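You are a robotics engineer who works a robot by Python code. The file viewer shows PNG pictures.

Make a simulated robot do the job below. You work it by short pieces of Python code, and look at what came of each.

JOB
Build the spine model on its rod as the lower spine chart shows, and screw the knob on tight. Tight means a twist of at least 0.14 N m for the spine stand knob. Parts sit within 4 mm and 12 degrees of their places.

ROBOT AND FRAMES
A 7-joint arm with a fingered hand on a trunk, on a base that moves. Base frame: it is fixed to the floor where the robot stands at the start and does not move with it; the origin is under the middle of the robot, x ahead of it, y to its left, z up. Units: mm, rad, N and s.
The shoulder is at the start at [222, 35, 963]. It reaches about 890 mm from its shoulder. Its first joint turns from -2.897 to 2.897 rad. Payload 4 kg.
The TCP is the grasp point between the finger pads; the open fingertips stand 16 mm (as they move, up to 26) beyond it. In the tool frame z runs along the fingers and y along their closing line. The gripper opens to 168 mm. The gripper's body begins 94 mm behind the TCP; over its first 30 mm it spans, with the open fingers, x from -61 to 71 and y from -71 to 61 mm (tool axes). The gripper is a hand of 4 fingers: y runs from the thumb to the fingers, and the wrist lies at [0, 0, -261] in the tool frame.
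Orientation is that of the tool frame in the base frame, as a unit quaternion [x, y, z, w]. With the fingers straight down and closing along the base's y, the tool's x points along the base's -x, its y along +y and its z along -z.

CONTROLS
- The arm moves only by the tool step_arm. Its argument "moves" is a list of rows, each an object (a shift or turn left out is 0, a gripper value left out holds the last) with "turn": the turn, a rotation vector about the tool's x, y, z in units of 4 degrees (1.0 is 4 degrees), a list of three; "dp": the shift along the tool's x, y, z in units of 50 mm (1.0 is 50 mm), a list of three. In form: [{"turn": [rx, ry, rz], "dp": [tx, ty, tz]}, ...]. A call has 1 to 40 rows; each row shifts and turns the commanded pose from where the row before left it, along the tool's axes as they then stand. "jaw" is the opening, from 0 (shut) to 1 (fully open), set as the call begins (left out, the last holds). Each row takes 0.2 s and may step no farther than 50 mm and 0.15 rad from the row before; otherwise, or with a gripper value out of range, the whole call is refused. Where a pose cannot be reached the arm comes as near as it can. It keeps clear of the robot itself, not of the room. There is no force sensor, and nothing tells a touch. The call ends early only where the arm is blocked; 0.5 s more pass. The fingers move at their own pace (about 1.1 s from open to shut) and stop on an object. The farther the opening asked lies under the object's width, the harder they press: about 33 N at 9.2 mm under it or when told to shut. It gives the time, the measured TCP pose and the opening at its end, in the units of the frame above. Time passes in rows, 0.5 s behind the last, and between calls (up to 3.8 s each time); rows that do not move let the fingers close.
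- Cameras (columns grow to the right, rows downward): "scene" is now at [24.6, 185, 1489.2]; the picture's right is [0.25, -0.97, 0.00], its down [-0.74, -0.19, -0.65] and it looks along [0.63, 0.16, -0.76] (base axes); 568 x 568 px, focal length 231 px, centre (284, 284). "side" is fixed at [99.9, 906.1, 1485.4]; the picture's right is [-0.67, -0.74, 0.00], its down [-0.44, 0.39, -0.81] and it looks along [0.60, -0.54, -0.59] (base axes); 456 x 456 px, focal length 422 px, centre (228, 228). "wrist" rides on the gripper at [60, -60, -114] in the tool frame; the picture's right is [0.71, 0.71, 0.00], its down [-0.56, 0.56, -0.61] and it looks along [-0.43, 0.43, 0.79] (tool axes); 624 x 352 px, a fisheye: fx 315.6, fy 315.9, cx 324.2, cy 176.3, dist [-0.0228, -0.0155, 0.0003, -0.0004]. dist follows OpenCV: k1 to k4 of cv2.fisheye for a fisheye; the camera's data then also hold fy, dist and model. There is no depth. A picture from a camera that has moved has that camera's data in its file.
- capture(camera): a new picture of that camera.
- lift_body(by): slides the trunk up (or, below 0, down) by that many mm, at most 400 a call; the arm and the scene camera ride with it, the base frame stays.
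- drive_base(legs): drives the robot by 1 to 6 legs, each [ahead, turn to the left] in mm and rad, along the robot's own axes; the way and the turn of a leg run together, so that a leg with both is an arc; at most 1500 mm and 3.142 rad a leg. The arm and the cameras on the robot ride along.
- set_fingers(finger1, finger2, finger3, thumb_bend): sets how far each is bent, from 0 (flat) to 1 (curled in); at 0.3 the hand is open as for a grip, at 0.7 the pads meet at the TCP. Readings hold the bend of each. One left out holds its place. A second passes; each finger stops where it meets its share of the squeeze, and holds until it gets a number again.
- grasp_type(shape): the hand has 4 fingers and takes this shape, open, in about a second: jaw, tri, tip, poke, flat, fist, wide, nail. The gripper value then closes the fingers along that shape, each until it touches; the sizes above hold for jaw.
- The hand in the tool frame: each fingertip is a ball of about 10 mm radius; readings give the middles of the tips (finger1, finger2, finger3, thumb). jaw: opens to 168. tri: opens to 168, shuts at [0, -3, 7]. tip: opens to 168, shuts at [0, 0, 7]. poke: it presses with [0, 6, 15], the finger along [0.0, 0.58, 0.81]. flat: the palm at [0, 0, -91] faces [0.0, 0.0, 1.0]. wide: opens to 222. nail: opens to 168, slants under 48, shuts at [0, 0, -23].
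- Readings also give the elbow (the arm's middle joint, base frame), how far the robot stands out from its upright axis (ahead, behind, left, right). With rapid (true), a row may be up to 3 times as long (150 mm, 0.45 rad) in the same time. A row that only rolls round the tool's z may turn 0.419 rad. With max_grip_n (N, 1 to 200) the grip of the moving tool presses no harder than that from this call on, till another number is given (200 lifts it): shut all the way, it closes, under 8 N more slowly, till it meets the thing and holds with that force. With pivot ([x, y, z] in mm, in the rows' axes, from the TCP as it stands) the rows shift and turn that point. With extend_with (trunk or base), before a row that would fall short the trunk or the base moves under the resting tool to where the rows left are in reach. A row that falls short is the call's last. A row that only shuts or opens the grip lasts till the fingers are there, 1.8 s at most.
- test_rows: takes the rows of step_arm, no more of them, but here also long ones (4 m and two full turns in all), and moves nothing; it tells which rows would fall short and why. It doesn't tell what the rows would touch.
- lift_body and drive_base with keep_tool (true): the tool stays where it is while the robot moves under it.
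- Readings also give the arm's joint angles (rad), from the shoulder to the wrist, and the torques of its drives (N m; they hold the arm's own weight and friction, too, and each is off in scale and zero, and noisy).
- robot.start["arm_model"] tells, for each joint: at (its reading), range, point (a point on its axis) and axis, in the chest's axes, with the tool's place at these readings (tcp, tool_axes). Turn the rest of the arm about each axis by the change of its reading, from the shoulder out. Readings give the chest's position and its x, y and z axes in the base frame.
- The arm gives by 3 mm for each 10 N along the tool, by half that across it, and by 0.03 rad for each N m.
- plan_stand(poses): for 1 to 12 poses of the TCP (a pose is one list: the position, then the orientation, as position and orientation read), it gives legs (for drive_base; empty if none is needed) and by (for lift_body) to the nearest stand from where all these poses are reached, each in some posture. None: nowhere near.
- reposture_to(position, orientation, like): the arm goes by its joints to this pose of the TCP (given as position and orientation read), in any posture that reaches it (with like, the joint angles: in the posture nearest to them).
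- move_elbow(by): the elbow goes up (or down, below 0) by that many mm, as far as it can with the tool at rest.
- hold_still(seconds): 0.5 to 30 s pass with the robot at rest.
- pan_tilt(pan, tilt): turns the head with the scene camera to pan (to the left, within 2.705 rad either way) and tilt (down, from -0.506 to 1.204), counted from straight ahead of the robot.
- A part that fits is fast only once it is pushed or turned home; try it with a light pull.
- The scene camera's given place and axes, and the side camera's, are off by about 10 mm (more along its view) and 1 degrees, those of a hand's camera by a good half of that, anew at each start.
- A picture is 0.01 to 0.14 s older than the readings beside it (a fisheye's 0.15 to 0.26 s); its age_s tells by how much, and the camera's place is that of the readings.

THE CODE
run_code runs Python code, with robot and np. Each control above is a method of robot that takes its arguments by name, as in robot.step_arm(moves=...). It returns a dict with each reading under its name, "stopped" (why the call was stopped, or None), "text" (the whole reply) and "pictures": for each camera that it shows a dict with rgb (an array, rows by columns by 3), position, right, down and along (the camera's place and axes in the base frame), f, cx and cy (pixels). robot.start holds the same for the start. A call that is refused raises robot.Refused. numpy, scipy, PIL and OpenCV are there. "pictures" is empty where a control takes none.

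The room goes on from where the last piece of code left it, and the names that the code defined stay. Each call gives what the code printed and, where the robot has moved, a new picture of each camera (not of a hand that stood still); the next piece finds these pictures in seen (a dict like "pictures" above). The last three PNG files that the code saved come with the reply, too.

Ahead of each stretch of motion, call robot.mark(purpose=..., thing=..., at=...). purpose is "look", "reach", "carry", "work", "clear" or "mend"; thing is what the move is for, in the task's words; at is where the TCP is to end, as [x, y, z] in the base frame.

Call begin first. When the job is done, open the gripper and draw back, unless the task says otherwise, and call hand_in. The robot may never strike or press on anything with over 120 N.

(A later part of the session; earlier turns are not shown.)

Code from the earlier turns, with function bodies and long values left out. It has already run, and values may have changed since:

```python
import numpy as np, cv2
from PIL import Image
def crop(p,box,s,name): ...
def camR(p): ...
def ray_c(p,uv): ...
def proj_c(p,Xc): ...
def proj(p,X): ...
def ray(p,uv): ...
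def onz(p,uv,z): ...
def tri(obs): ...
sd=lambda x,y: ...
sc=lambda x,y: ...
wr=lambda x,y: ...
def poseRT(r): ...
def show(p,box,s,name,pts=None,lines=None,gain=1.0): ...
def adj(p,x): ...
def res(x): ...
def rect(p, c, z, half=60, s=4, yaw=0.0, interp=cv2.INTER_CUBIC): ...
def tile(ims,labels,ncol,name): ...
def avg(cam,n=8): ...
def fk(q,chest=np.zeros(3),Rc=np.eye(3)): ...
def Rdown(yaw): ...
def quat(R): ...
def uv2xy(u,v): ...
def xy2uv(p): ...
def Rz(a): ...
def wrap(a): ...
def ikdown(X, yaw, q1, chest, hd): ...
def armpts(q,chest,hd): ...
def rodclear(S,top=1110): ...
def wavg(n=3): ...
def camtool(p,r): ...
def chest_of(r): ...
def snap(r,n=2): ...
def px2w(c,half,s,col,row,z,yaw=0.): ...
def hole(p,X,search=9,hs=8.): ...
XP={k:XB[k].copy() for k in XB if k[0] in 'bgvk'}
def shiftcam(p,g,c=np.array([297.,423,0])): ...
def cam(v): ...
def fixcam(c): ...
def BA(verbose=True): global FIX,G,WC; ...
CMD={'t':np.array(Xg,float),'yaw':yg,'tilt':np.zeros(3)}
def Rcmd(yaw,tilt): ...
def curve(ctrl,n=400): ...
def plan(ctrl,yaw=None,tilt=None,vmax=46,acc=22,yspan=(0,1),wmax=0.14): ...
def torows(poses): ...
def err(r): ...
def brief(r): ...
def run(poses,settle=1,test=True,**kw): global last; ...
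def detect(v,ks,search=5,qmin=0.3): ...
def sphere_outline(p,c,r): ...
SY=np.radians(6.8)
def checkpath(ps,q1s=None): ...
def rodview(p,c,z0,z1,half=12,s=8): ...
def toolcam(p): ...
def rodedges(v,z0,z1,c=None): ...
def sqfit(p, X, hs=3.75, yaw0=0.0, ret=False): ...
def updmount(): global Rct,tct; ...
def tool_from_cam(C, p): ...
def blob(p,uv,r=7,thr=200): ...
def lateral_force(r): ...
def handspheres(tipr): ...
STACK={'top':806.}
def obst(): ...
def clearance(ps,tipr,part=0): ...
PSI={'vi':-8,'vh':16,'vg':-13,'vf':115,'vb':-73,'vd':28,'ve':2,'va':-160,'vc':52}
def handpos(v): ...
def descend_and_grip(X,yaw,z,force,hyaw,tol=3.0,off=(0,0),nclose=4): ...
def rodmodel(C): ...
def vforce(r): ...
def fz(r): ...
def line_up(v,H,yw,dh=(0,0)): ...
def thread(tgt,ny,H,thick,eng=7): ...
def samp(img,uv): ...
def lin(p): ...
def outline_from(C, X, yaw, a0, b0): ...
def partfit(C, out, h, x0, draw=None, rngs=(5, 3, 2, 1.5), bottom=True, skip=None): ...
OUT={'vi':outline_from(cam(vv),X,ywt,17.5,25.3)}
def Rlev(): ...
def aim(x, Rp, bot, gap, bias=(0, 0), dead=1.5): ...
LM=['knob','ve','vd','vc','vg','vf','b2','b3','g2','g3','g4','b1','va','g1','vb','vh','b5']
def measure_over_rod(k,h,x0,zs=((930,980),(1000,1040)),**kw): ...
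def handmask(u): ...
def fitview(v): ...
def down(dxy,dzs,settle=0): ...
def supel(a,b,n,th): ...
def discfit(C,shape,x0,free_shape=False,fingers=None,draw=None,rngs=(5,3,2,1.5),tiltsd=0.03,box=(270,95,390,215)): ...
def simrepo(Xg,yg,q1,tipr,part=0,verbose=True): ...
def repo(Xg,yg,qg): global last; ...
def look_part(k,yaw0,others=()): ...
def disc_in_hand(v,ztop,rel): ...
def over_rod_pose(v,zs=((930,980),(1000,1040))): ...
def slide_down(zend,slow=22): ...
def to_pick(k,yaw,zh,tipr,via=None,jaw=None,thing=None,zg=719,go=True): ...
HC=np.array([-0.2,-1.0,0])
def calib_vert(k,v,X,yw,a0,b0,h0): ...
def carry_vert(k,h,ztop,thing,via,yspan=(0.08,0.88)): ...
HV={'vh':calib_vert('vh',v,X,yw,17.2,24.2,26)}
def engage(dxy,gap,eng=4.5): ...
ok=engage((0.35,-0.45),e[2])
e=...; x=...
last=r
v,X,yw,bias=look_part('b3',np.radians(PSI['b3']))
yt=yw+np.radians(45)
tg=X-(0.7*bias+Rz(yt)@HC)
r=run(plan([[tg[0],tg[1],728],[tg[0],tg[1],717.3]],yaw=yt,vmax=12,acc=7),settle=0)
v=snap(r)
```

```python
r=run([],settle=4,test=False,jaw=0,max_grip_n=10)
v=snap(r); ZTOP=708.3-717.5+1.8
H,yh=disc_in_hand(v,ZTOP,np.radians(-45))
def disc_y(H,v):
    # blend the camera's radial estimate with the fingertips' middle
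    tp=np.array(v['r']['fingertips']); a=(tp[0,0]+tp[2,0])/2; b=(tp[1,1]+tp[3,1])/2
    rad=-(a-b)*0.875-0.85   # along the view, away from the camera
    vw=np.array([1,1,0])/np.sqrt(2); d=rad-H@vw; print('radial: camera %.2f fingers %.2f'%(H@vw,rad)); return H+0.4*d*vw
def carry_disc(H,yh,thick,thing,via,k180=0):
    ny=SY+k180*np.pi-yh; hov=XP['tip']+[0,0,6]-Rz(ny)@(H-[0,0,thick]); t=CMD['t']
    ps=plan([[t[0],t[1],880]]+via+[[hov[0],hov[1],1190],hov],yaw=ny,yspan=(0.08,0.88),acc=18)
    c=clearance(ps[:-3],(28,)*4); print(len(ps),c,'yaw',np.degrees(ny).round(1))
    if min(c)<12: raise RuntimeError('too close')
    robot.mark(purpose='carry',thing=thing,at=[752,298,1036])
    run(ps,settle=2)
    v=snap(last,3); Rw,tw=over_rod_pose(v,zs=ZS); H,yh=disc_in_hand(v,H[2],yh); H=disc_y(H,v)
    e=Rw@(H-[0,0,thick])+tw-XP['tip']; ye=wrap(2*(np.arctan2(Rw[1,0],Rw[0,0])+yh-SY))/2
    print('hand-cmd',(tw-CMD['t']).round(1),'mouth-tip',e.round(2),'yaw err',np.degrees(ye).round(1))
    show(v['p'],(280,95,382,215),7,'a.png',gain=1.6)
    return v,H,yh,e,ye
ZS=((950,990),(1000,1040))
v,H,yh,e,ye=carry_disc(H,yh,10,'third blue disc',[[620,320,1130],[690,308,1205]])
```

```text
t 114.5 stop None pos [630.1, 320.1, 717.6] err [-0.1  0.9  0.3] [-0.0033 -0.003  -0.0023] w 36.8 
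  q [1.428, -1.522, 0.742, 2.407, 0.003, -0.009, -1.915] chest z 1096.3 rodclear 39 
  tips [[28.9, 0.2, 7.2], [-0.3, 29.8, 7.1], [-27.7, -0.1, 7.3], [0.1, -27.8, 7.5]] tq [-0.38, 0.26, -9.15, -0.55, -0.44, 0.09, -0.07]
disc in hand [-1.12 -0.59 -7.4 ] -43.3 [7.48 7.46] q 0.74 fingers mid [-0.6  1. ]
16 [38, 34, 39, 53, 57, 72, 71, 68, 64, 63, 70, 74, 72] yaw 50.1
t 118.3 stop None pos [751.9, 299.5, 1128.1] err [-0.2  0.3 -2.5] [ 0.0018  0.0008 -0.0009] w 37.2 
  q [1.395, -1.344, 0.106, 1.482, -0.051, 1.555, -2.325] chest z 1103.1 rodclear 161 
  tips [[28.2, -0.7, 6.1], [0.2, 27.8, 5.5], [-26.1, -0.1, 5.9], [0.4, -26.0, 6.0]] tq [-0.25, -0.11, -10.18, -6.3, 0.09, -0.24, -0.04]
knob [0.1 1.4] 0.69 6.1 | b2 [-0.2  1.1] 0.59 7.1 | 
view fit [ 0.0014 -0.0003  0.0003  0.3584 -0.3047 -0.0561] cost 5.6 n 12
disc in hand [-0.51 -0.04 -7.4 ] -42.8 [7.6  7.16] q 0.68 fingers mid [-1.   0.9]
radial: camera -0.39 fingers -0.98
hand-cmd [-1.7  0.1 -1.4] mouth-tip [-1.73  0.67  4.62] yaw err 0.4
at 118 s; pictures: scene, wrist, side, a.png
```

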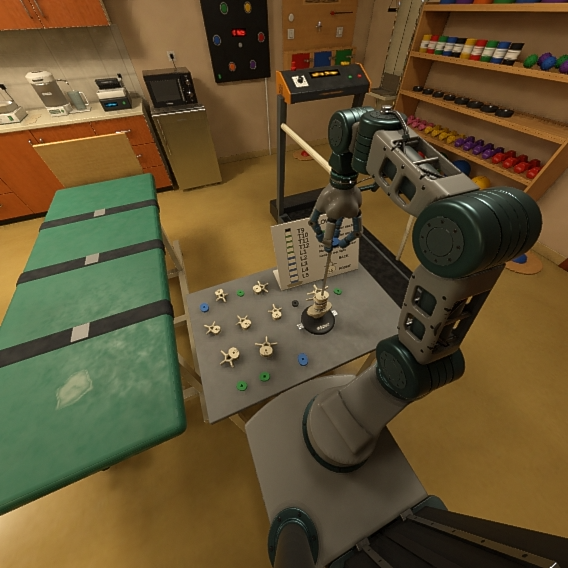

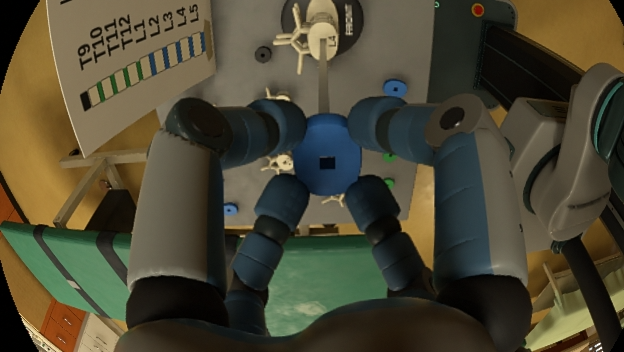

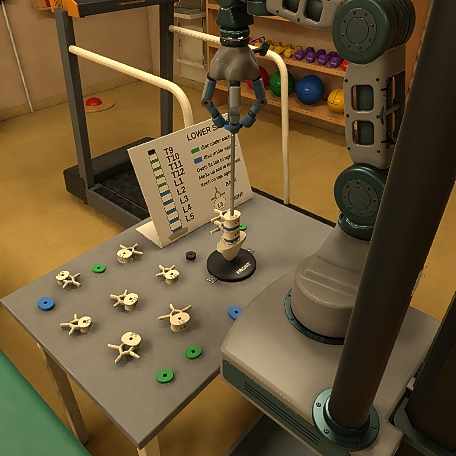

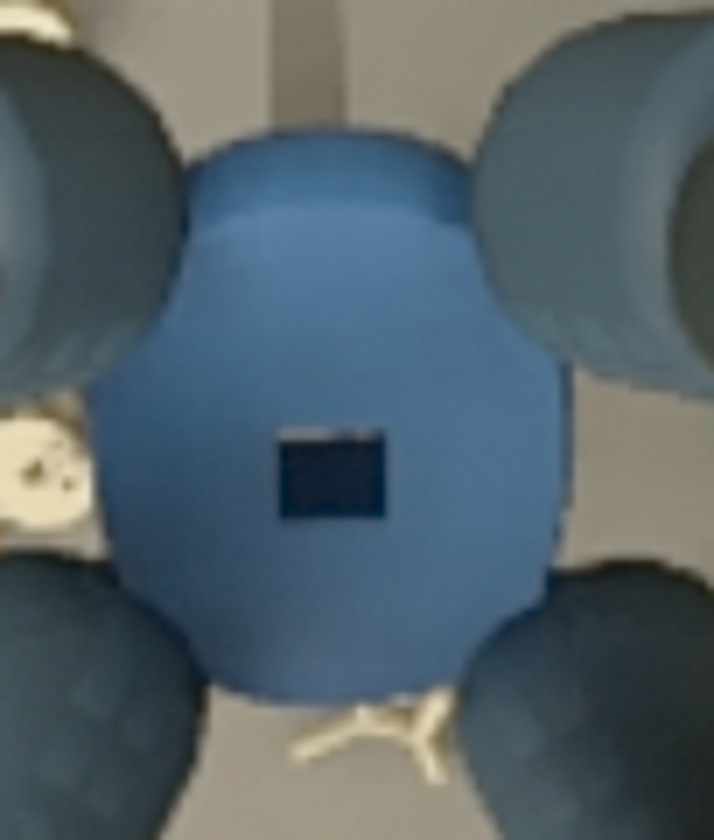

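```python
ok=engage((1.6,-0.15),e[2],eng=6)
v=snap(last); show(v['p'],(300,135,355,190),14,'a.png',gain=1.6)
if ok: slide_down(1036,slow=23)
```

```text
t 119.6 stop None pos [753.8, 298.2, 1119.8] err [ 0.1 -0.8 -0.2] [-0.0045  0.0001  0.0009] w 37.2 
  q [1.396, -1.372, 0.108, 1.515, 0.066, 1.52, -2.416] chest z 1103.1 rodclear 151 
  tips [[28.2, -0.7, 6.1], [0.2, 27.8, 5.5], [-26.1, -0.1, 5.9], [0.4, -26.0, 6.0]] tq [-0.26, -0.15, -10.33, -6.36, 0.07, -0.25, -0.02]
side [-0.6  0.6] up -0.7
t 121.3 stop None pos [753.3, 298.9, 1096.7] err [-0.4 -0.1 -1.1] [-0.0045  0.0001 -0.0027] w 37.0 
  q [1.417, -1.389, 0.119, 1.58, 0.026, 1.443, -2.381] chest z 1103.1 rodclear 128 
  tips [[28.2, -0.7, 6.1], [0.2, 27.8, 5.5], [-26.1, -0.1, 5.9], [0.4, -26.0, 6.0]] tq [-0.29, -0.02, -10.31, -6.42, -0.08, -0.16, 0.03]
side [-0.2 -0.3] up -0.3
t 123.0 stop None pos [753.8, 299.3, 1033.9] err [ 0.1  0.3 -2.1] [-0.0045  0.0001 -0.0009] w 37.0 
  q [1.454, -1.426, 0.168, 1.738, 0.01, 1.239, -2.365] chest z 1103.1 rodclear 65 
  tips [[28.2, -0.7, 6.1], [0.2, 27.8, 5.5], [-26.1, -0.1, 5.9], [0.4, -26.0, 6.0]] tq [-0.33, 0.01, -10.76, -6.17, -0.06, -0.21, -0.02]
side [-0.4 -0.2] up -0.2
at 123 s; pictures: scene, wrist, side, a.png
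```

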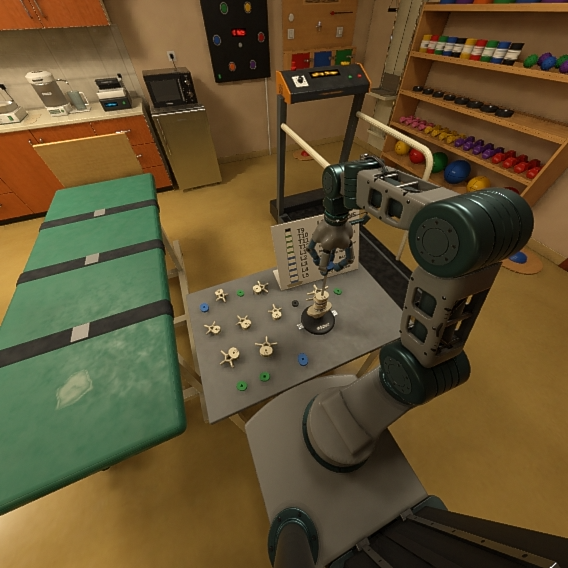

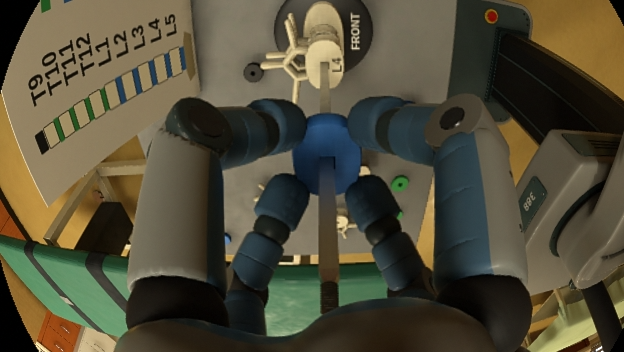

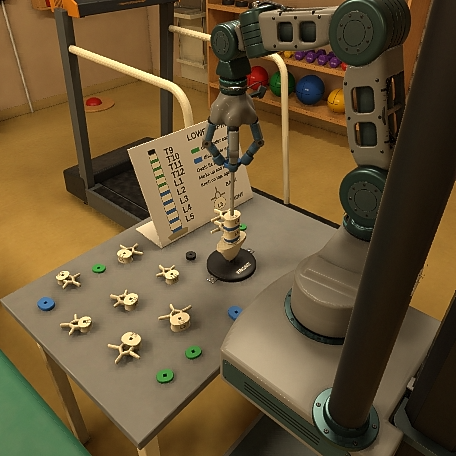

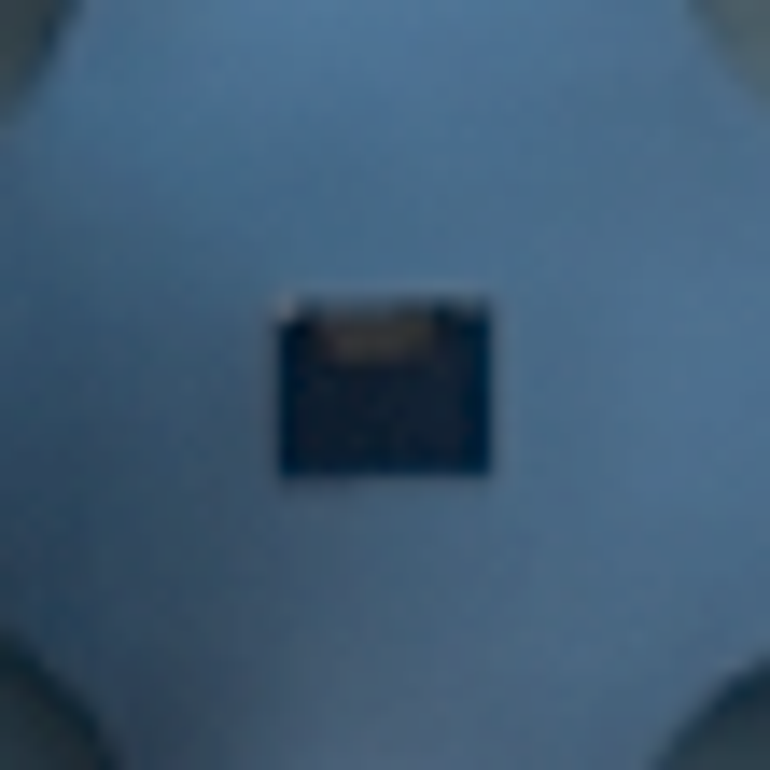

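```python
def release(thing,shape,top):
    global last
    t=CMD['t']; robot.mark(purpose='clear',thing=thing,at=[float(t[0]),float(t[1]),1150.])
    last=robot.grasp_type(shape=shape); STACK['top']=top
release('third blue disc','tip',882.)
LM.remove('vg')
r=to_pick('vg',np.radians(-13),772,(124,45,124,45),jaw=72/168,thing='vertebra L3',zg=722)
v,X,yw,bias=look_part('vg',np.radians(-13),['vf','vd','vc'])
```

```text
17 [23, 28, 27, 39, 56, 64, 76, 87, 99, 119, 137, 150, 145, 144, 140, 133, 132]
t 127.8 stop None pos [669.4, 536.5, 772.1] err [-1.9  0.1  0.1] [-0.0015  0.0042  0.0005] w 73.0 
  q [1.161, -1.861, 0.702, 2.04, -0.002, 0.403, -0.522] chest z 1104.1 rodclear 180 
  tips [[124.0, 0.2, -13.4], [-0.5, 45.4, 6.0], [-123.8, -0.1, -12.5], [-0.2, -46.1, 6.0]] tq [-0.2, -0.25, -13.3, -3.1, -0.08, -0.16, -0.04]
vg [-0.5  1. ] 0.7 7.4 | 
vf [0.4 1.4] 0.79 7.0 | vd [0.  0.9] 0.78 7.0 | vc [-1.7  6.5] 0.56 6.4 | 
vg seen at [670.8 537.4 722.7] yaw -14.1 [7.56 7.49] [-0.022  0.037  0.011 -0.026] off map 1.1
view fit [ 0.0008 -0.0009 -0.001  -0.79   -0.0855  0.2404] cost 20.4 n 14
hand-cmd [-1.5 -0.8 -1.4] part [671.1 536.4 722.7]
at 128 s; pictures: scene, wrist, side, a.png
```

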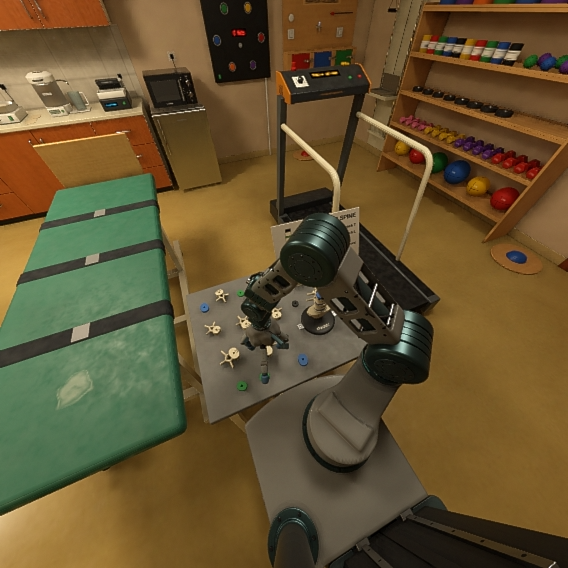

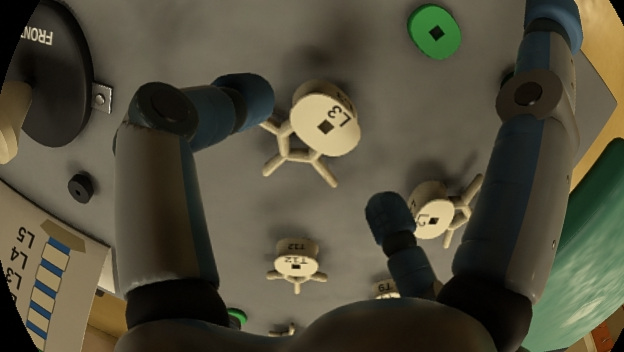

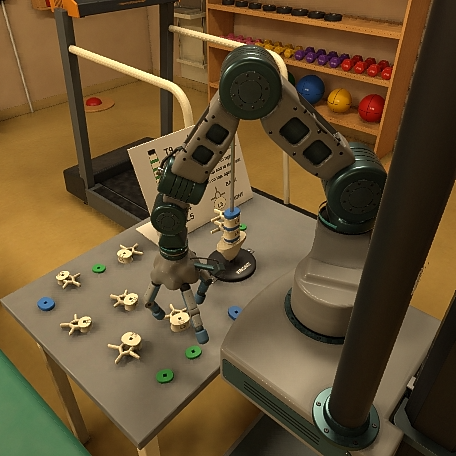

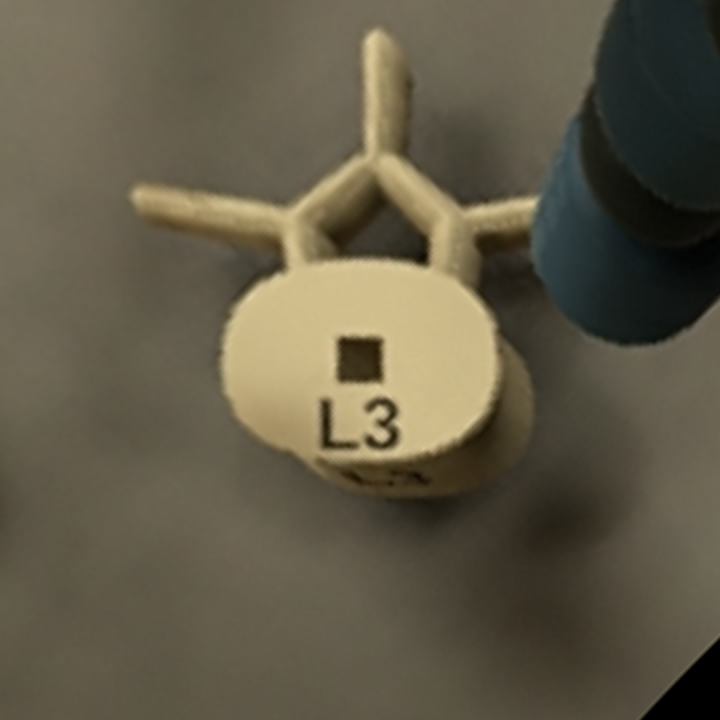

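```python
del v['obs']['vc']; detect(v,['g3','knob'],search=4); fitview(v); bias=handpos(v)[1]-CMD['t']
X,yw,_,_=sqfit(cam(v),hole(cam(v),XP['vg'])[0],yaw0=yw)
HV['vg']=calib_vert('vg',v,X,yw,16.8,23,25.5)
WOFF=np.array([0.2,0.5,0])
def fuse(v,x,bot,ztop):
    # settle the depth along the camera's rays from outline size, fingertips and grasp height
    c=toolcam(v['p'])['position']; tp=np.array(v['r']['fingertips']); fy=(tp[1,1]+tp[3,1])/2-1.3
    top=x[:3]; mid=(top+bot)/2
    A=np.array([1/0.015,(mid-c)[1]/0.5,(top-c)[2]/1.0]); b=np.array([0,(fy-mid[1])/0.5,(ztop-top[2])/1.0]); l=A@b/(A@A)
    print('depth: y %.2f vs fingers %.2f, z %.1f vs grasp %.1f -> scale %.4f'%(mid[1],fy,top[2],ztop,l))
    return bot+l*(bot-c)
def vert_error(v,x,bot,ztop):
    Rw,tw=handpos(v); e=Rw@fuse(v,x,bot,ztop)+tw-XP['tip']-WOFF; print('fused mouth-tip',e.round(2)); return e
v=descend_and_grip(X,yw,722,12,0,off=-(0.7*bias+Rz(yw)@HC)[:2])
ZT_=XP['vg'][2]-(722+last['position'][2])/2+1.6
v,x,Rp,bot,bias,e=carry_vert('vg',HV['vg'],ZT_,'vertebra L3',[[680,510,1130],[735,350,1205]])
e=vert_error(v,x,bot,ZT_)
```

```text
g3 [ 0.5 -0.2] 0.77 7.5 | knob [-1.1  1. ] 0.67 5.4 | 
view fit [ 0.0015 -0.0019 -0.0016 -0.4741  0.0912 -0.4562] cost 5.3 n 16
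outline back 16.9 front 16.9 half-width 23.0, med res 0.12
height 26.0 [ 0.028  0.01  -0.004]
t 129.1 stop None pos [672.9, 536.7, 722.0] err [ 0.1 -1.3  0. ] [ 0.0025  0.0037 -0.0049] w 73.0 
  q [1.129, -1.829, 0.864, 1.991, -0.003, 0.284, -0.501] chest z 1104.1 rodclear 177 
  tips [[124.0, 0.2, -13.4], [-0.5, 45.4, 6.0], [-123.8, -0.1, -12.5], [-0.2, -46.1, 6.0]] tq [-0.19, -0.02, -13.88, -2.54, -0.08, -0.17, -0.05]
before closing: part [ 0.3 -0.3] 0.7 7.3
t 131.9 stop None pos [672.6, 536.7, 722.1] err [-0.2 -1.3  0.1] [ 0.0025  0.0037 -0.0049] w 47.2 
  q [1.129, -1.831, 0.864, 1.993, -0.003, 0.284, -0.501] chest z 1104.1 rodclear 177 
  tips [[102.9, -0.2, 3.2], [-0.1, 29.8, 6.0], [-102.2, -0.4, 3.5], [0.5, -31.4, 5.3]] tq [-0.65, 0.14, -13.76, -2.8, 0.02, -0.08, 0.0]
top [-0.41  0.02  1.51] bottom [ -1.22  -0.08 -24.47] rot deg [-0.2  1.8  1.5] med res 0.2 n 166 bottom res 0.01
17 [139, 138, 139, 143, 147, 148, 156, 150, 135, 119, 105, 87, 77]
t 136.0 stop None pos [753.6, 296.5, 1137.1] err [ 0.6 -1.6 -0.6] [-0.0001  0.002   0.0007] w 47.1 
  q [1.351, -1.283, 0.087, 1.478, -0.089, 1.578, -1.524] chest z 1103.6 rodclear 169 
  tips [[97.5, 0.3, 6.1], [-0.1, 29.8, 6.0], [-98.1, -0.3, 5.5], [0.2, -30.4, 5.5]] tq [-0.37, -0.1, -9.71, -6.81, -0.01, -0.16, 0.01]
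knob [ 0.8 -0.1] 0.62 6.0 | b2 [0.7 0.2] 0.66 7.0 | 
view fit [ 0.0005  0.0004 -0.0002  0.3901 -0.1732 -0.0081] cost 0.5 n 12
top [-0.01  0.43  1.12] bottom [ -1.04   0.35 -24.86] rot deg [-0.1  2.3  1.4] med res 0.2 n 171 bottom res -0.0
hand-cmd [-0.5 -0.7 -0.1] mouth-tip [-0.44 -0.27  5.53] part rot [-0.2  2.5 -0.1]
depth: y 0.39 vs fingers -1.60, z 1.1 vs grasp 2.3 -> scale -0.0187
fused mouth-tip [-1.67 -2.07  8.21]
at 136 s; pictures: scene, wrist, side, a.png
```

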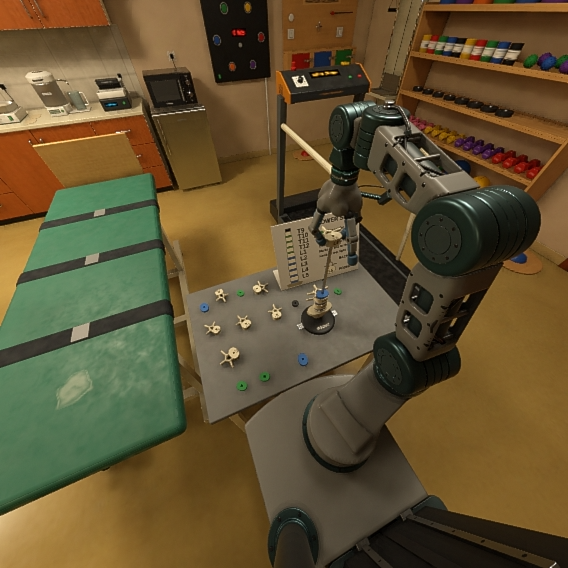

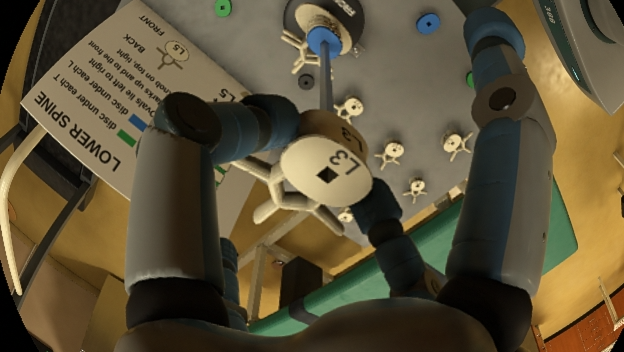

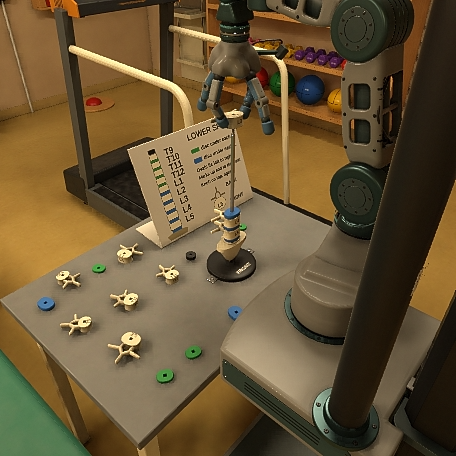

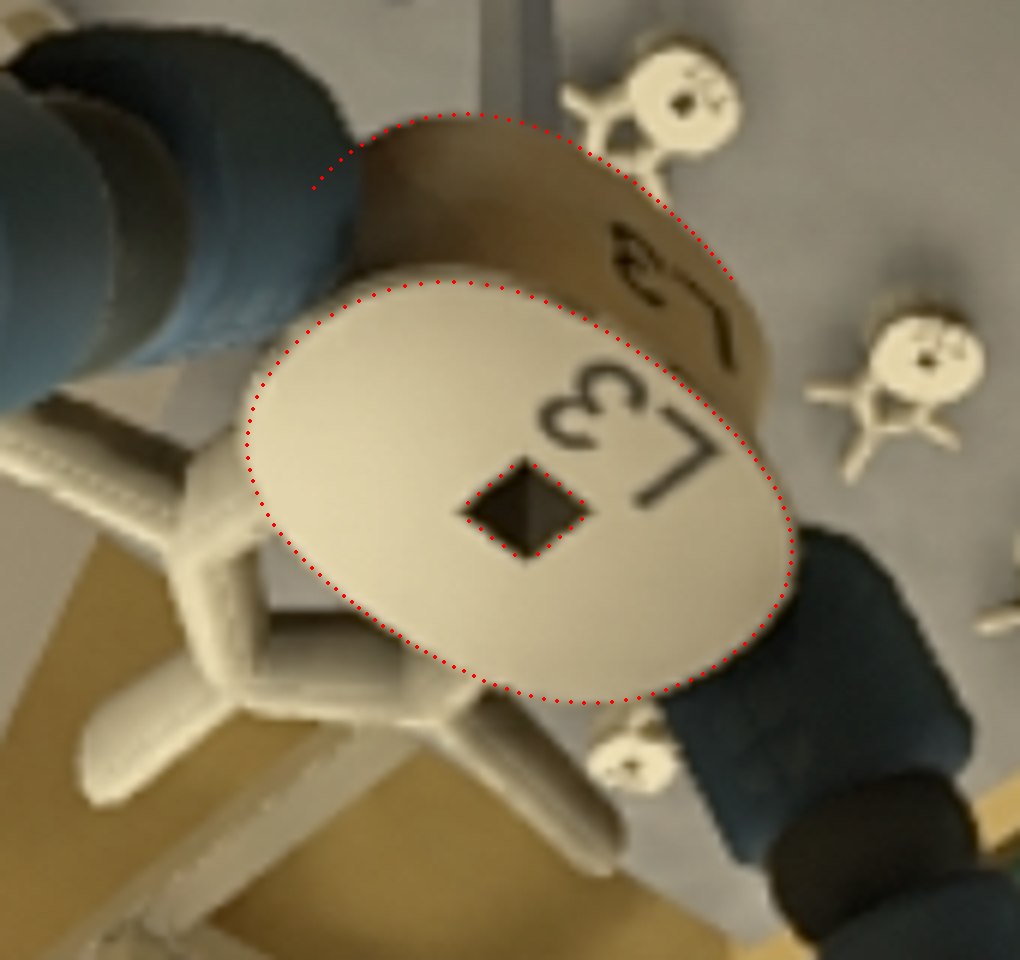

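```python
def sideavg(n=4):
    ims=[robot.capture(camera='side')['pictures']['side']['rgb'] for _ in range(n)]; return dict(fixcam('side'),rgb=np.mean(ims,0).round().astype(np.uint8))
def side_overlay(k,h,x,Rp,v,name,shift=(0,0,0)):
    S=sideavg(); Rw,tw=handpos(v); o=OUT[k]; L=[]
    for z in (0,-h):
        Pn=(np.c_[o,0*o[:,0]+z]@Rp.T+x[:3])@Rw.T+tw+shift; L.append(proj(S,np.r_[Pn,Pn[:1]]))
    L.append(proj(S,[[*XP['tip'][:2],z] for z in (1000,1107)]))
    a=np.array(show(S,(212,100,252,150),16,None,lines=L)); b=np.array(show(S,(212,100,252,150),16,None)); Image.fromarray(np.hstack([a,b])).save(name)
side_overlay('vg',HV['vg'],x,Rp,v,'a.png')
```

```text
at 136 s; pictures: a.png
```

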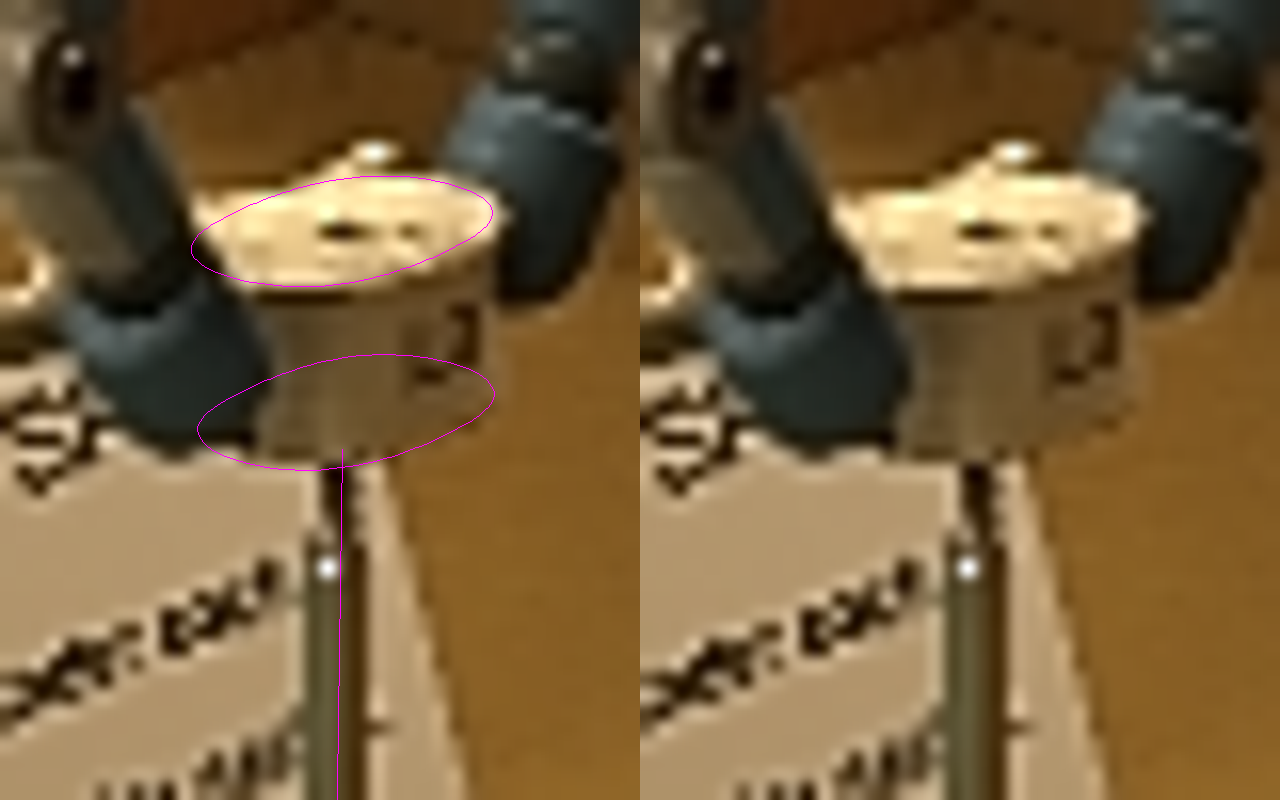

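```python
ok=engage((1.3,1.4),6.8,eng=4.5)
if ok: slide_down(1040,slow=27)
```

```text
t 137.5 stop None pos [754.4, 299.1, 1126.6] err [ 0.1 -0.4  0.2] [ 0.002   0.0001 -0.0013] w 47.1 
  q [1.312, -1.257, 0.061, 1.55, -0.026, 1.532, -1.573] chest z 1103.6 rodclear 158 
  tips [[97.5, 0.3, 6.1], [-0.1, 29.8, 6.0], [-98.1, -0.3, 5.5], [0.2, -30.4, 5.5]] tq [-0.33, -0.18, -9.64, -6.43, 0.09, -0.14, -0.05]
side [-0.2  0.6] up -0.4
t 139.4 stop None pos [753.5, 301.2, 1100.1] err [-0.8  1.7 -0.9] [ 0.002   0.0001 -0.0013] w 46.7 
  q [1.332, -1.285, 0.068, 1.632, -0.007, 1.443, -1.585] chest z 1103.6 rodclear 132 
  tips [[97.5, 0.3, 6.1], [-0.1, 29.8, 6.0], [-98.1, -0.3, 5.5], [0.3, -30.9, 5.2]] tq [-0.08, 0.14, -9.37, -6.25, 0.03, -0.08, -0.04]
side [0.1 0.5] up 0.7
t 141.0 stop None pos [754.9, 299.1, 1039.5] err [ 0.6 -0.4 -0.5] [ 0.002   0.0001 -0.0013] w 46.7 
  q [1.365, -1.319, 0.113, 1.791, -0.003, 1.239, -1.585] chest z 1103.6 rodclear 70 
  tips [[97.5, 0.3, 6.1], [-0.1, 29.8, 6.0], [-98.1, -0.3, 5.5], [0.3, -30.9, 5.2]] tq [-0.32, -0.03, -10.31, -6.16, 0.02, -0.11, 0.03]
side [-0.   0.2] up -0.8
at 141 s; pictures: scene, wrist, side
```

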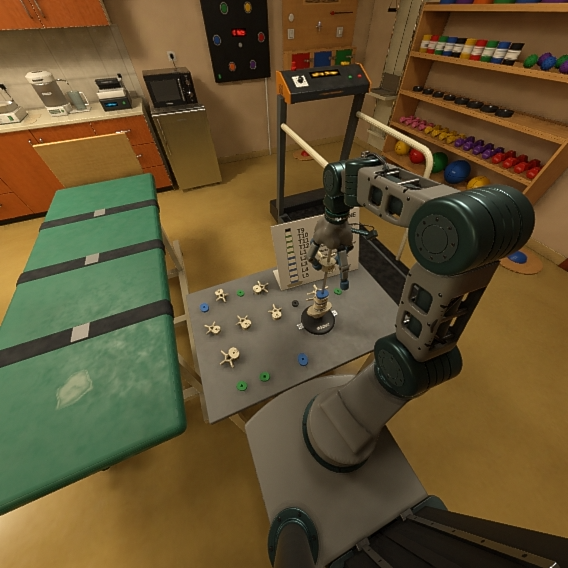

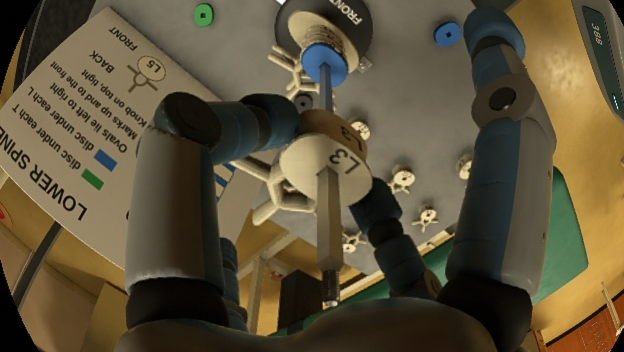

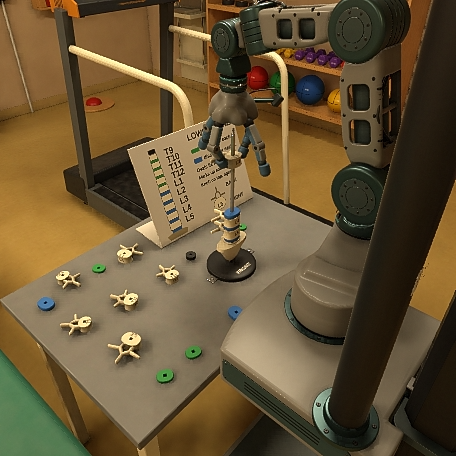

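```python
release('vertebra L3','jaw',908.)
LM.remove('b2')
r=to_pick('b2',np.radians(PSI['b2']-45),742,(40,)*4,jaw=62/168,thing='fourth blue disc',zg=717)
v,X,yw,bias=look_part('b2',np.radians(PSI['b2']))
```

```text
17 [20, 21, 20, 38, 59, 71, 82, 86, 89, 96, 99, 90, 81, 81, 69, 66, 66]
t 145.7 stop None pos [608.7, 412.2, 740.8] err [ 1.7 -1.4 -1.2] [-0.0014  0.0037 -0.0014] w 61.4 
  q [1.484, -1.946, 0.693, 2.33, 0.0, 0.12, -1.707] chest z 1104.0 rodclear 128 
  tips [[40.6, -0.5, 7.4], [0.0, 41.3, 6.7], [-39.6, -0.1, 6.9], [0.2, -40.4, 7.3]] tq [-0.26, -0.41, -10.99, -1.46, -0.05, -0.18, 0.03]
b2 [ 0.  -0.6] 0.69 7.6 | 

b2 seen at [606.5 413.2 708.3] yaw 87.9 [7.42 7.33] [-0.001  0.014 -0.012 -0.002] off map 0.6
view fit [-0.0004  0.0001  0.      0.0547  0.4517  0.0439] cost 0.3 n 8
hand-cmd [ 0.2 -0.4 -0.9] part [606.5 413.8 708.3]
at 146 s; pictures: scene, wrist, side, a.png
```

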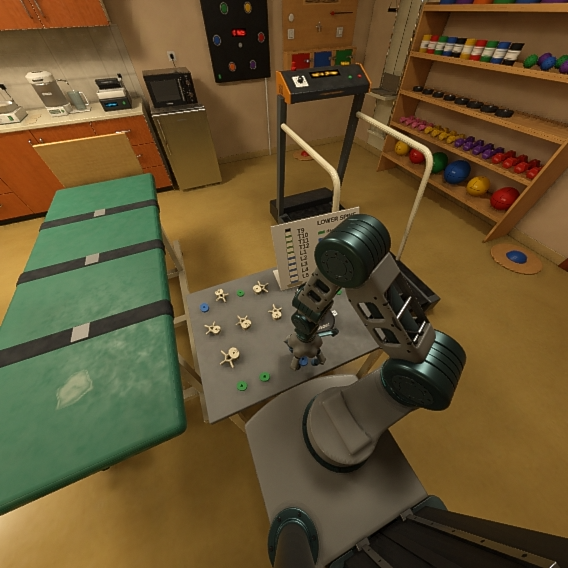

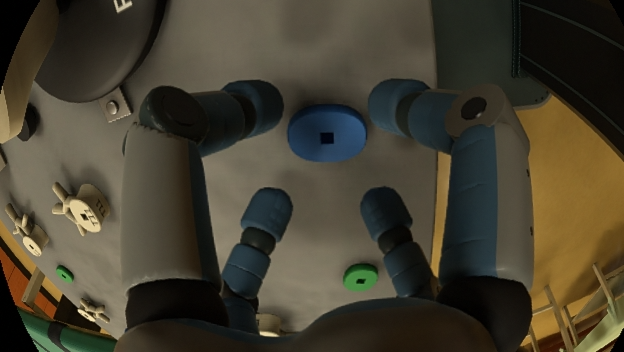

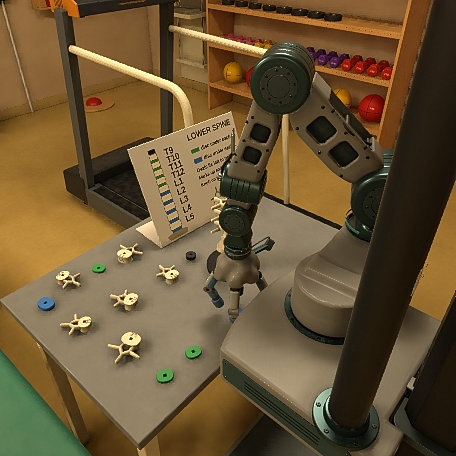

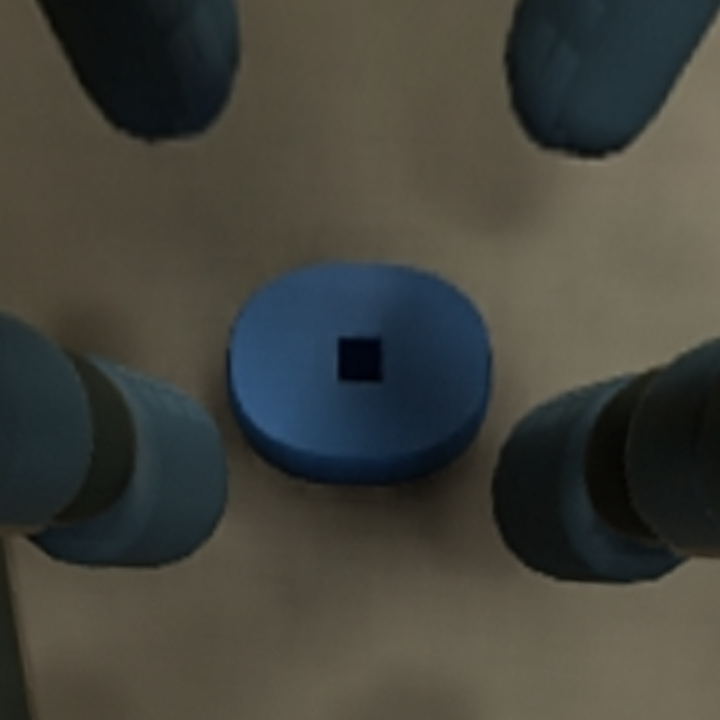

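```python
WOFF=np.array([0.0,0.2,0])
def disc_y(H,v,along_long=None):
    tp=np.array(v['r']['fingertips']); a=(tp[0,0]+tp[2,0])/2; b=(tp[1,1]+tp[3,1])/2
    rad=-(a-b)*(0.875 if LONGVIEW else 0.59)-0.85
    vw=np.array([1,1,0])/np.sqrt(2); d=rad-H@vw; print('radial: camera %.2f fingers %.2f'%(H@vw,rad)); return H+0.4*d*vw
LONGVIEW=False
yt=yw-np.radians(45)
v=descend_and_grip(X,yt,717.2,10,0,off=-(0.7*bias+Rz(yt)@HC)[:2])
H,yh=disc_in_hand(v,ZTOP,np.radians(45))
ZS=((975,1005),(1010,1040))
v,H,yh,e,ye=carry_disc(H,yh,10,'fourth blue disc',[[610,405,1130],[700,340,1205]])
```

```text
t 146.7 stop None pos [607.0, 414.9, 717.1] err [ 1.2 -0.  -0.1] [-0.0056 -0.0022  0.0002] w 61.4 
  q [1.515, -1.986, 0.808, 2.271, 0.003, 0.065, -1.726] chest z 1106.8 rodclear 130 
  tips [[41.3, 0.2, 7.2], [0.2, 39.8, 7.2], [-39.6, -0.1, 6.9], [0.2, -40.4, 7.3]] tq [-0.58, 0.28, -11.41, -1.52, 0.14, -0.41, -0.01]
before closing: part [-0.1  1. ] 0.71 7.8
t 148.3 stop None pos [607.1, 415.3, 716.8] err [ 1.3  0.4 -0.4] [-0.0019 -0.0007  0.0002] w 37.2 
  q [1.515, -1.986, 0.808, 2.271, 0.002, 0.063, -1.728] chest z 1106.6 rodclear 130 
  tips [[28.1, 0.2, 5.8], [-0.5, 27.9, 5.3], [-26.6, -0.4, 6.6], [-0.3, -26.6, 5.6]] tq [-0.4, 0.07, -10.69, -1.21, 0.22, -0.12, 0.01]
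disc in hand [-0.96 -0.25 -7.4 ] 45.6 [7.3  7.48] q 0.68 fingers mid [-0.8  0.6]
17 [76, 73, 77, 92, 95, 103, 122, 118, 105, 92, 89, 89, 79, 70] yaw -38.8
t 152.6 stop None pos [751.3, 296.6, 1130.6] err [-1.4 -0.9 -0. ] [ 0.0012 -0.0025  0.0025] w 37.0 
  q [1.456, -1.421, 0.138, 1.442, 0.023, 1.56, -0.836] chest z 1102.8 rodclear 161 
  tips [[26.7, -0.5, 5.5], [-0.5, 27.9, 5.3], [-26.6, -0.4, 6.6], [-0.3, -26.6, 5.6]] tq [-0.82, 0.32, -10.08, -6.59, 0.09, -0.04, -0.04]
knob [-0.5 -1.3] 0.72 6.1 | ve [-0.3 -1.5] 0.64 6.9 | g4 [-0.4 -1.3] 0.59 7.0 | 
view fit [-0.0005  0.0028  0.0008 -0.6769  0.1979 -0.0092] cost 2.5 n 14
disc in hand [-0.45  0.63 -7.4 ] 45.7 [7.5  7.55] q 0.84 fingers mid [-0.   0.6]
radial: camera 0.13 fingers -0.50
hand-cmd [-2.5 -1.7 -0.2] mouth-tip [-1.75 -1.42  5.8 ] yaw err 0.3
at 153 s; pictures: scene, wrist, side, a.png
```

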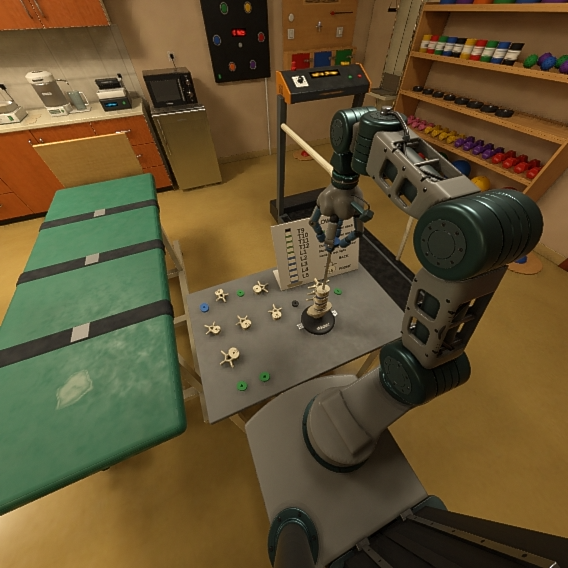

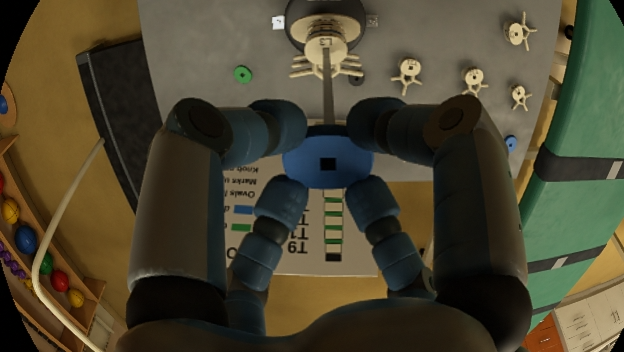

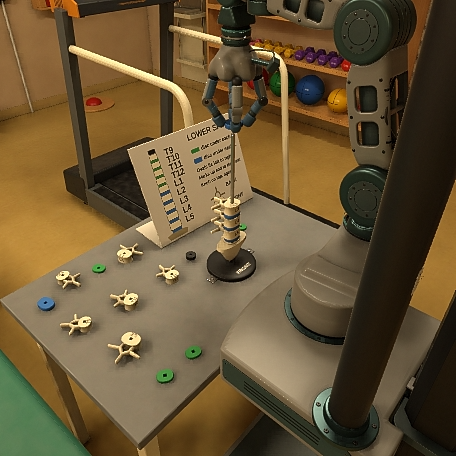

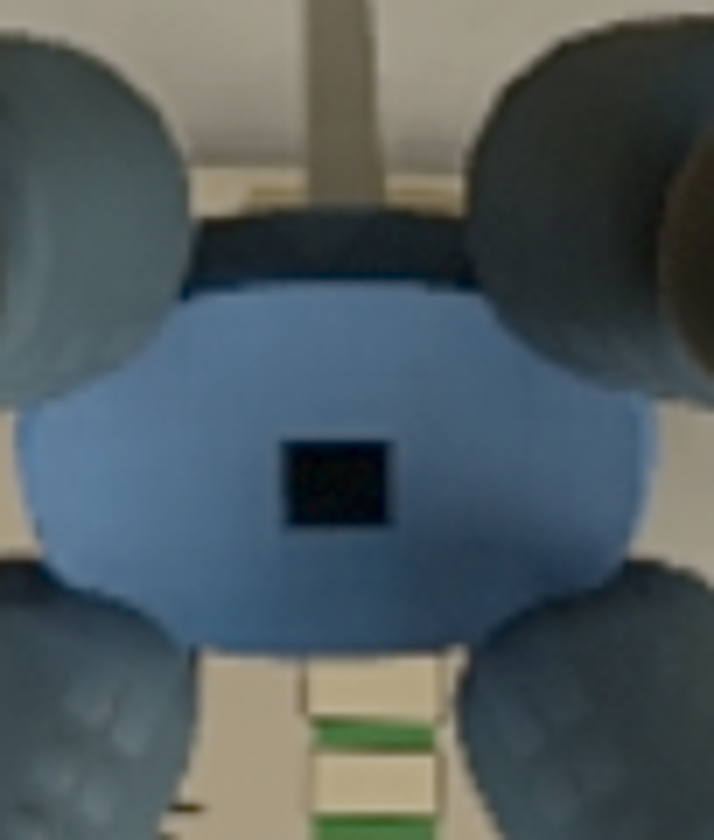

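```python
ok=engage((1.35,1.3),e[2],eng=6)
v=snap(last); show(v['p'],(300,135,355,190),14,'a.png',gain=1.6)
if ok: slide_down(1036,slow=23)
```

```text
t 154.4 stop None pos [753.2, 298.2, 1117.7] err [-0.8 -0.6 -1.1] [-0.0025 -0.0012  0.0025] w 37.0 
  q [1.452, -1.431, 0.141, 1.484, 0.052, 1.515, -0.85] chest z 1102.8 rodclear 148 
  tips [[26.7, -0.5, 5.5], [-0.5, 27.9, 5.3], [-26.6, -0.4, 6.6], [-0.3, -26.6, 5.6]] tq [-0.36, 0.32, -10.19, -6.45, -0.07, -0.16, 0.03]
side [-0.2 -0. ] up 0.8
t 156.3 stop None pos [752.5, 297.9, 1096.0] err [-1.5 -0.9 -0.6] [-0.0025 -0.0012  0.0025] w 37.0 
  q [1.473, -1.447, 0.154, 1.543, 0.024, 1.445, -0.827] chest z 1102.8 rodclear 126 
  tips [[26.7, -0.5, 5.5], [-0.5, 27.9, 5.3], [-26.6, -0.4, 6.6], [-0.3, -26.6, 5.6]] tq [-1.68, -0.23, -10.12, -7.17, -0.18, -1.09, 0.01]
side [-3.6 -1.7] up 1.4
t 158.1 stop None pos [754.1, 298.1, 1034.6] err [ 0.8 -0.4 -1.4] [-0.0025 -0.0012  0.0025] w 36.9 
  q [1.513, -1.485, 0.199, 1.698, 0.009, 1.243, -0.813] chest z 1102.8 rodclear 65 
  tips [[26.7, -0.5, 5.5], [-0.5, 27.9, 5.3], [-26.6, -0.4, 6.6], [-0.3, -26.6, 5.6]] tq [-1.17, -0.13, -11.19, -6.36, -0.08, -0.28, -0.05]
side [-0.6 -0.6] up -0.4
at 158 s; pictures: scene, wrist, side, a.png
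```

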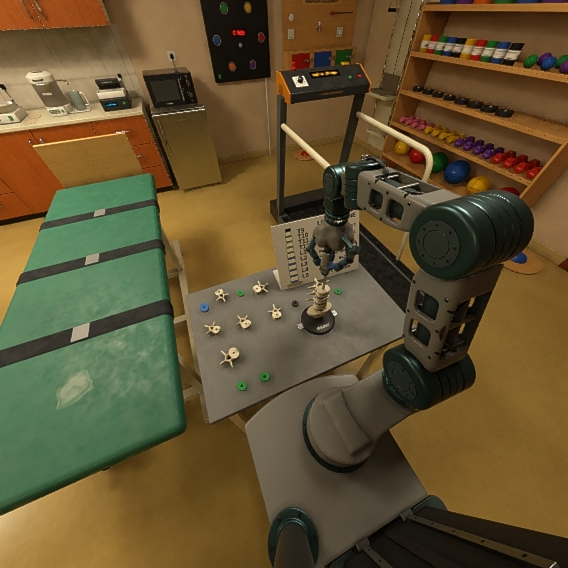

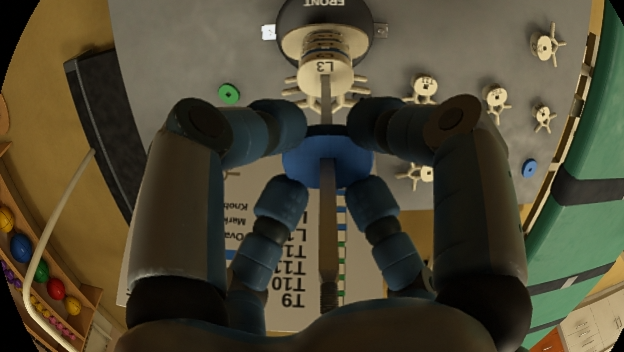

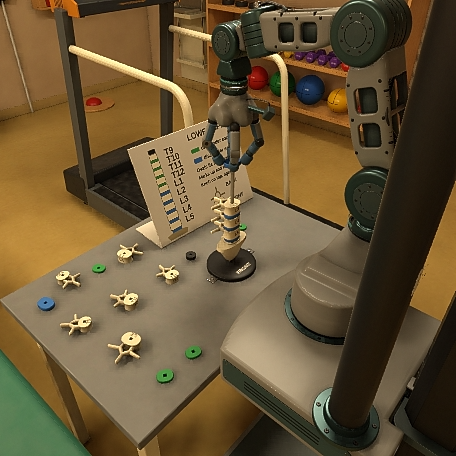

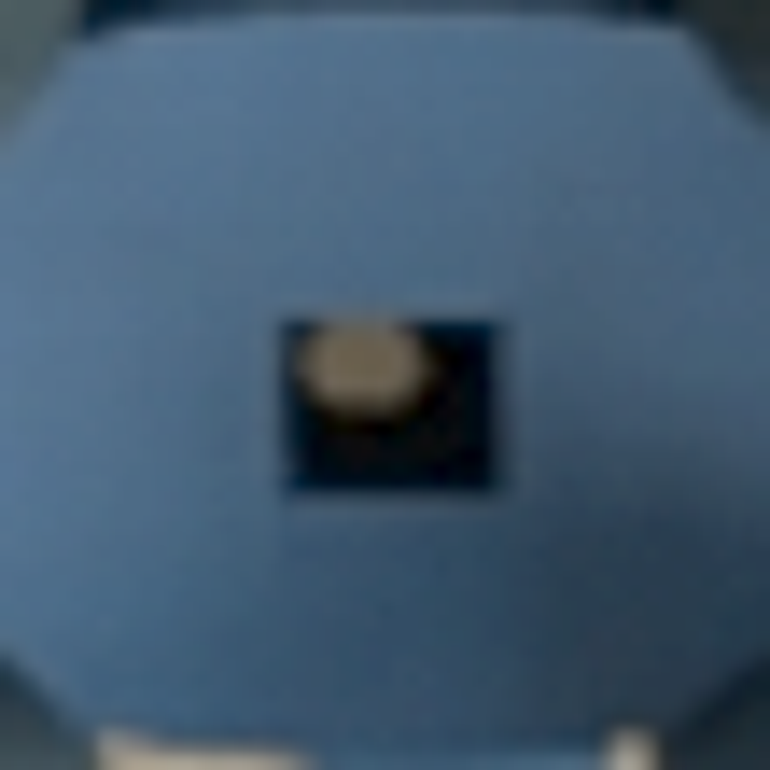

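```python
REFF=np.array([752.8,298.5])
def blend(e,bot):
    eo=(CMD['t']+Rlev()@bot)[:2]-REFF; c=0.6*eo+0.4*e[:2]; print('open-loop',eo.round(2),'view',e[:2].round(2),'->',c.round(2)); return c
release('fourth blue disc','tip',918.)
LM.remove('vf')
r=to_pick('vf',np.radians(115),772,(124,44,124,44),jaw=70/168,thing='vertebra L2',zg=720)
v,X,yw,bias=look_part('vf',np.radians(115))
```

```text
27 [21, 25, 25, 24, 34, 50, 60, 64, 71, 83, 96, 110, 129, 152, 165, 170, 180, 190, 178, 169, 165, 165, 169, 175, 178, 176, 176]
t 164.8 stop None pos [698.7, 654.3, 769.3] err [ 2.1  0.5 -2.7] [-0.0006  0.0028 -0.0016] w 69.0 
  q [0.906, -1.773, 0.85, 1.703, -0.003, 0.586, -2.59] chest z 1102.6 rodclear 192 
  tips [[123.7, 0.2, -13.6], [0.6, 43.9, 7.4], [-124.1, -0.2, -13.2], [0.3, -46.1, 7.1]] tq [-0.08, -0.26, -15.41, -4.14, 0.11, -0.24, 0.03]
vf [0.4 2.8] 0.63 7.4 | 

vf seen at [696.9 656.5 721.4] yaw 114.5 [7.55 7.51] [ 0.004 -0.016 -0.026  0.037] off map 2.7
view fit [ 0.0004  0.0008  0.0001  2.5283 -0.4184 -0.0594] cost 3.8 n 8
hand-cmd [-0.3 -1.  -2. ] part [696.6 653.8 721.4]
at 165 s; pictures: scene, wrist, side, a.png
```

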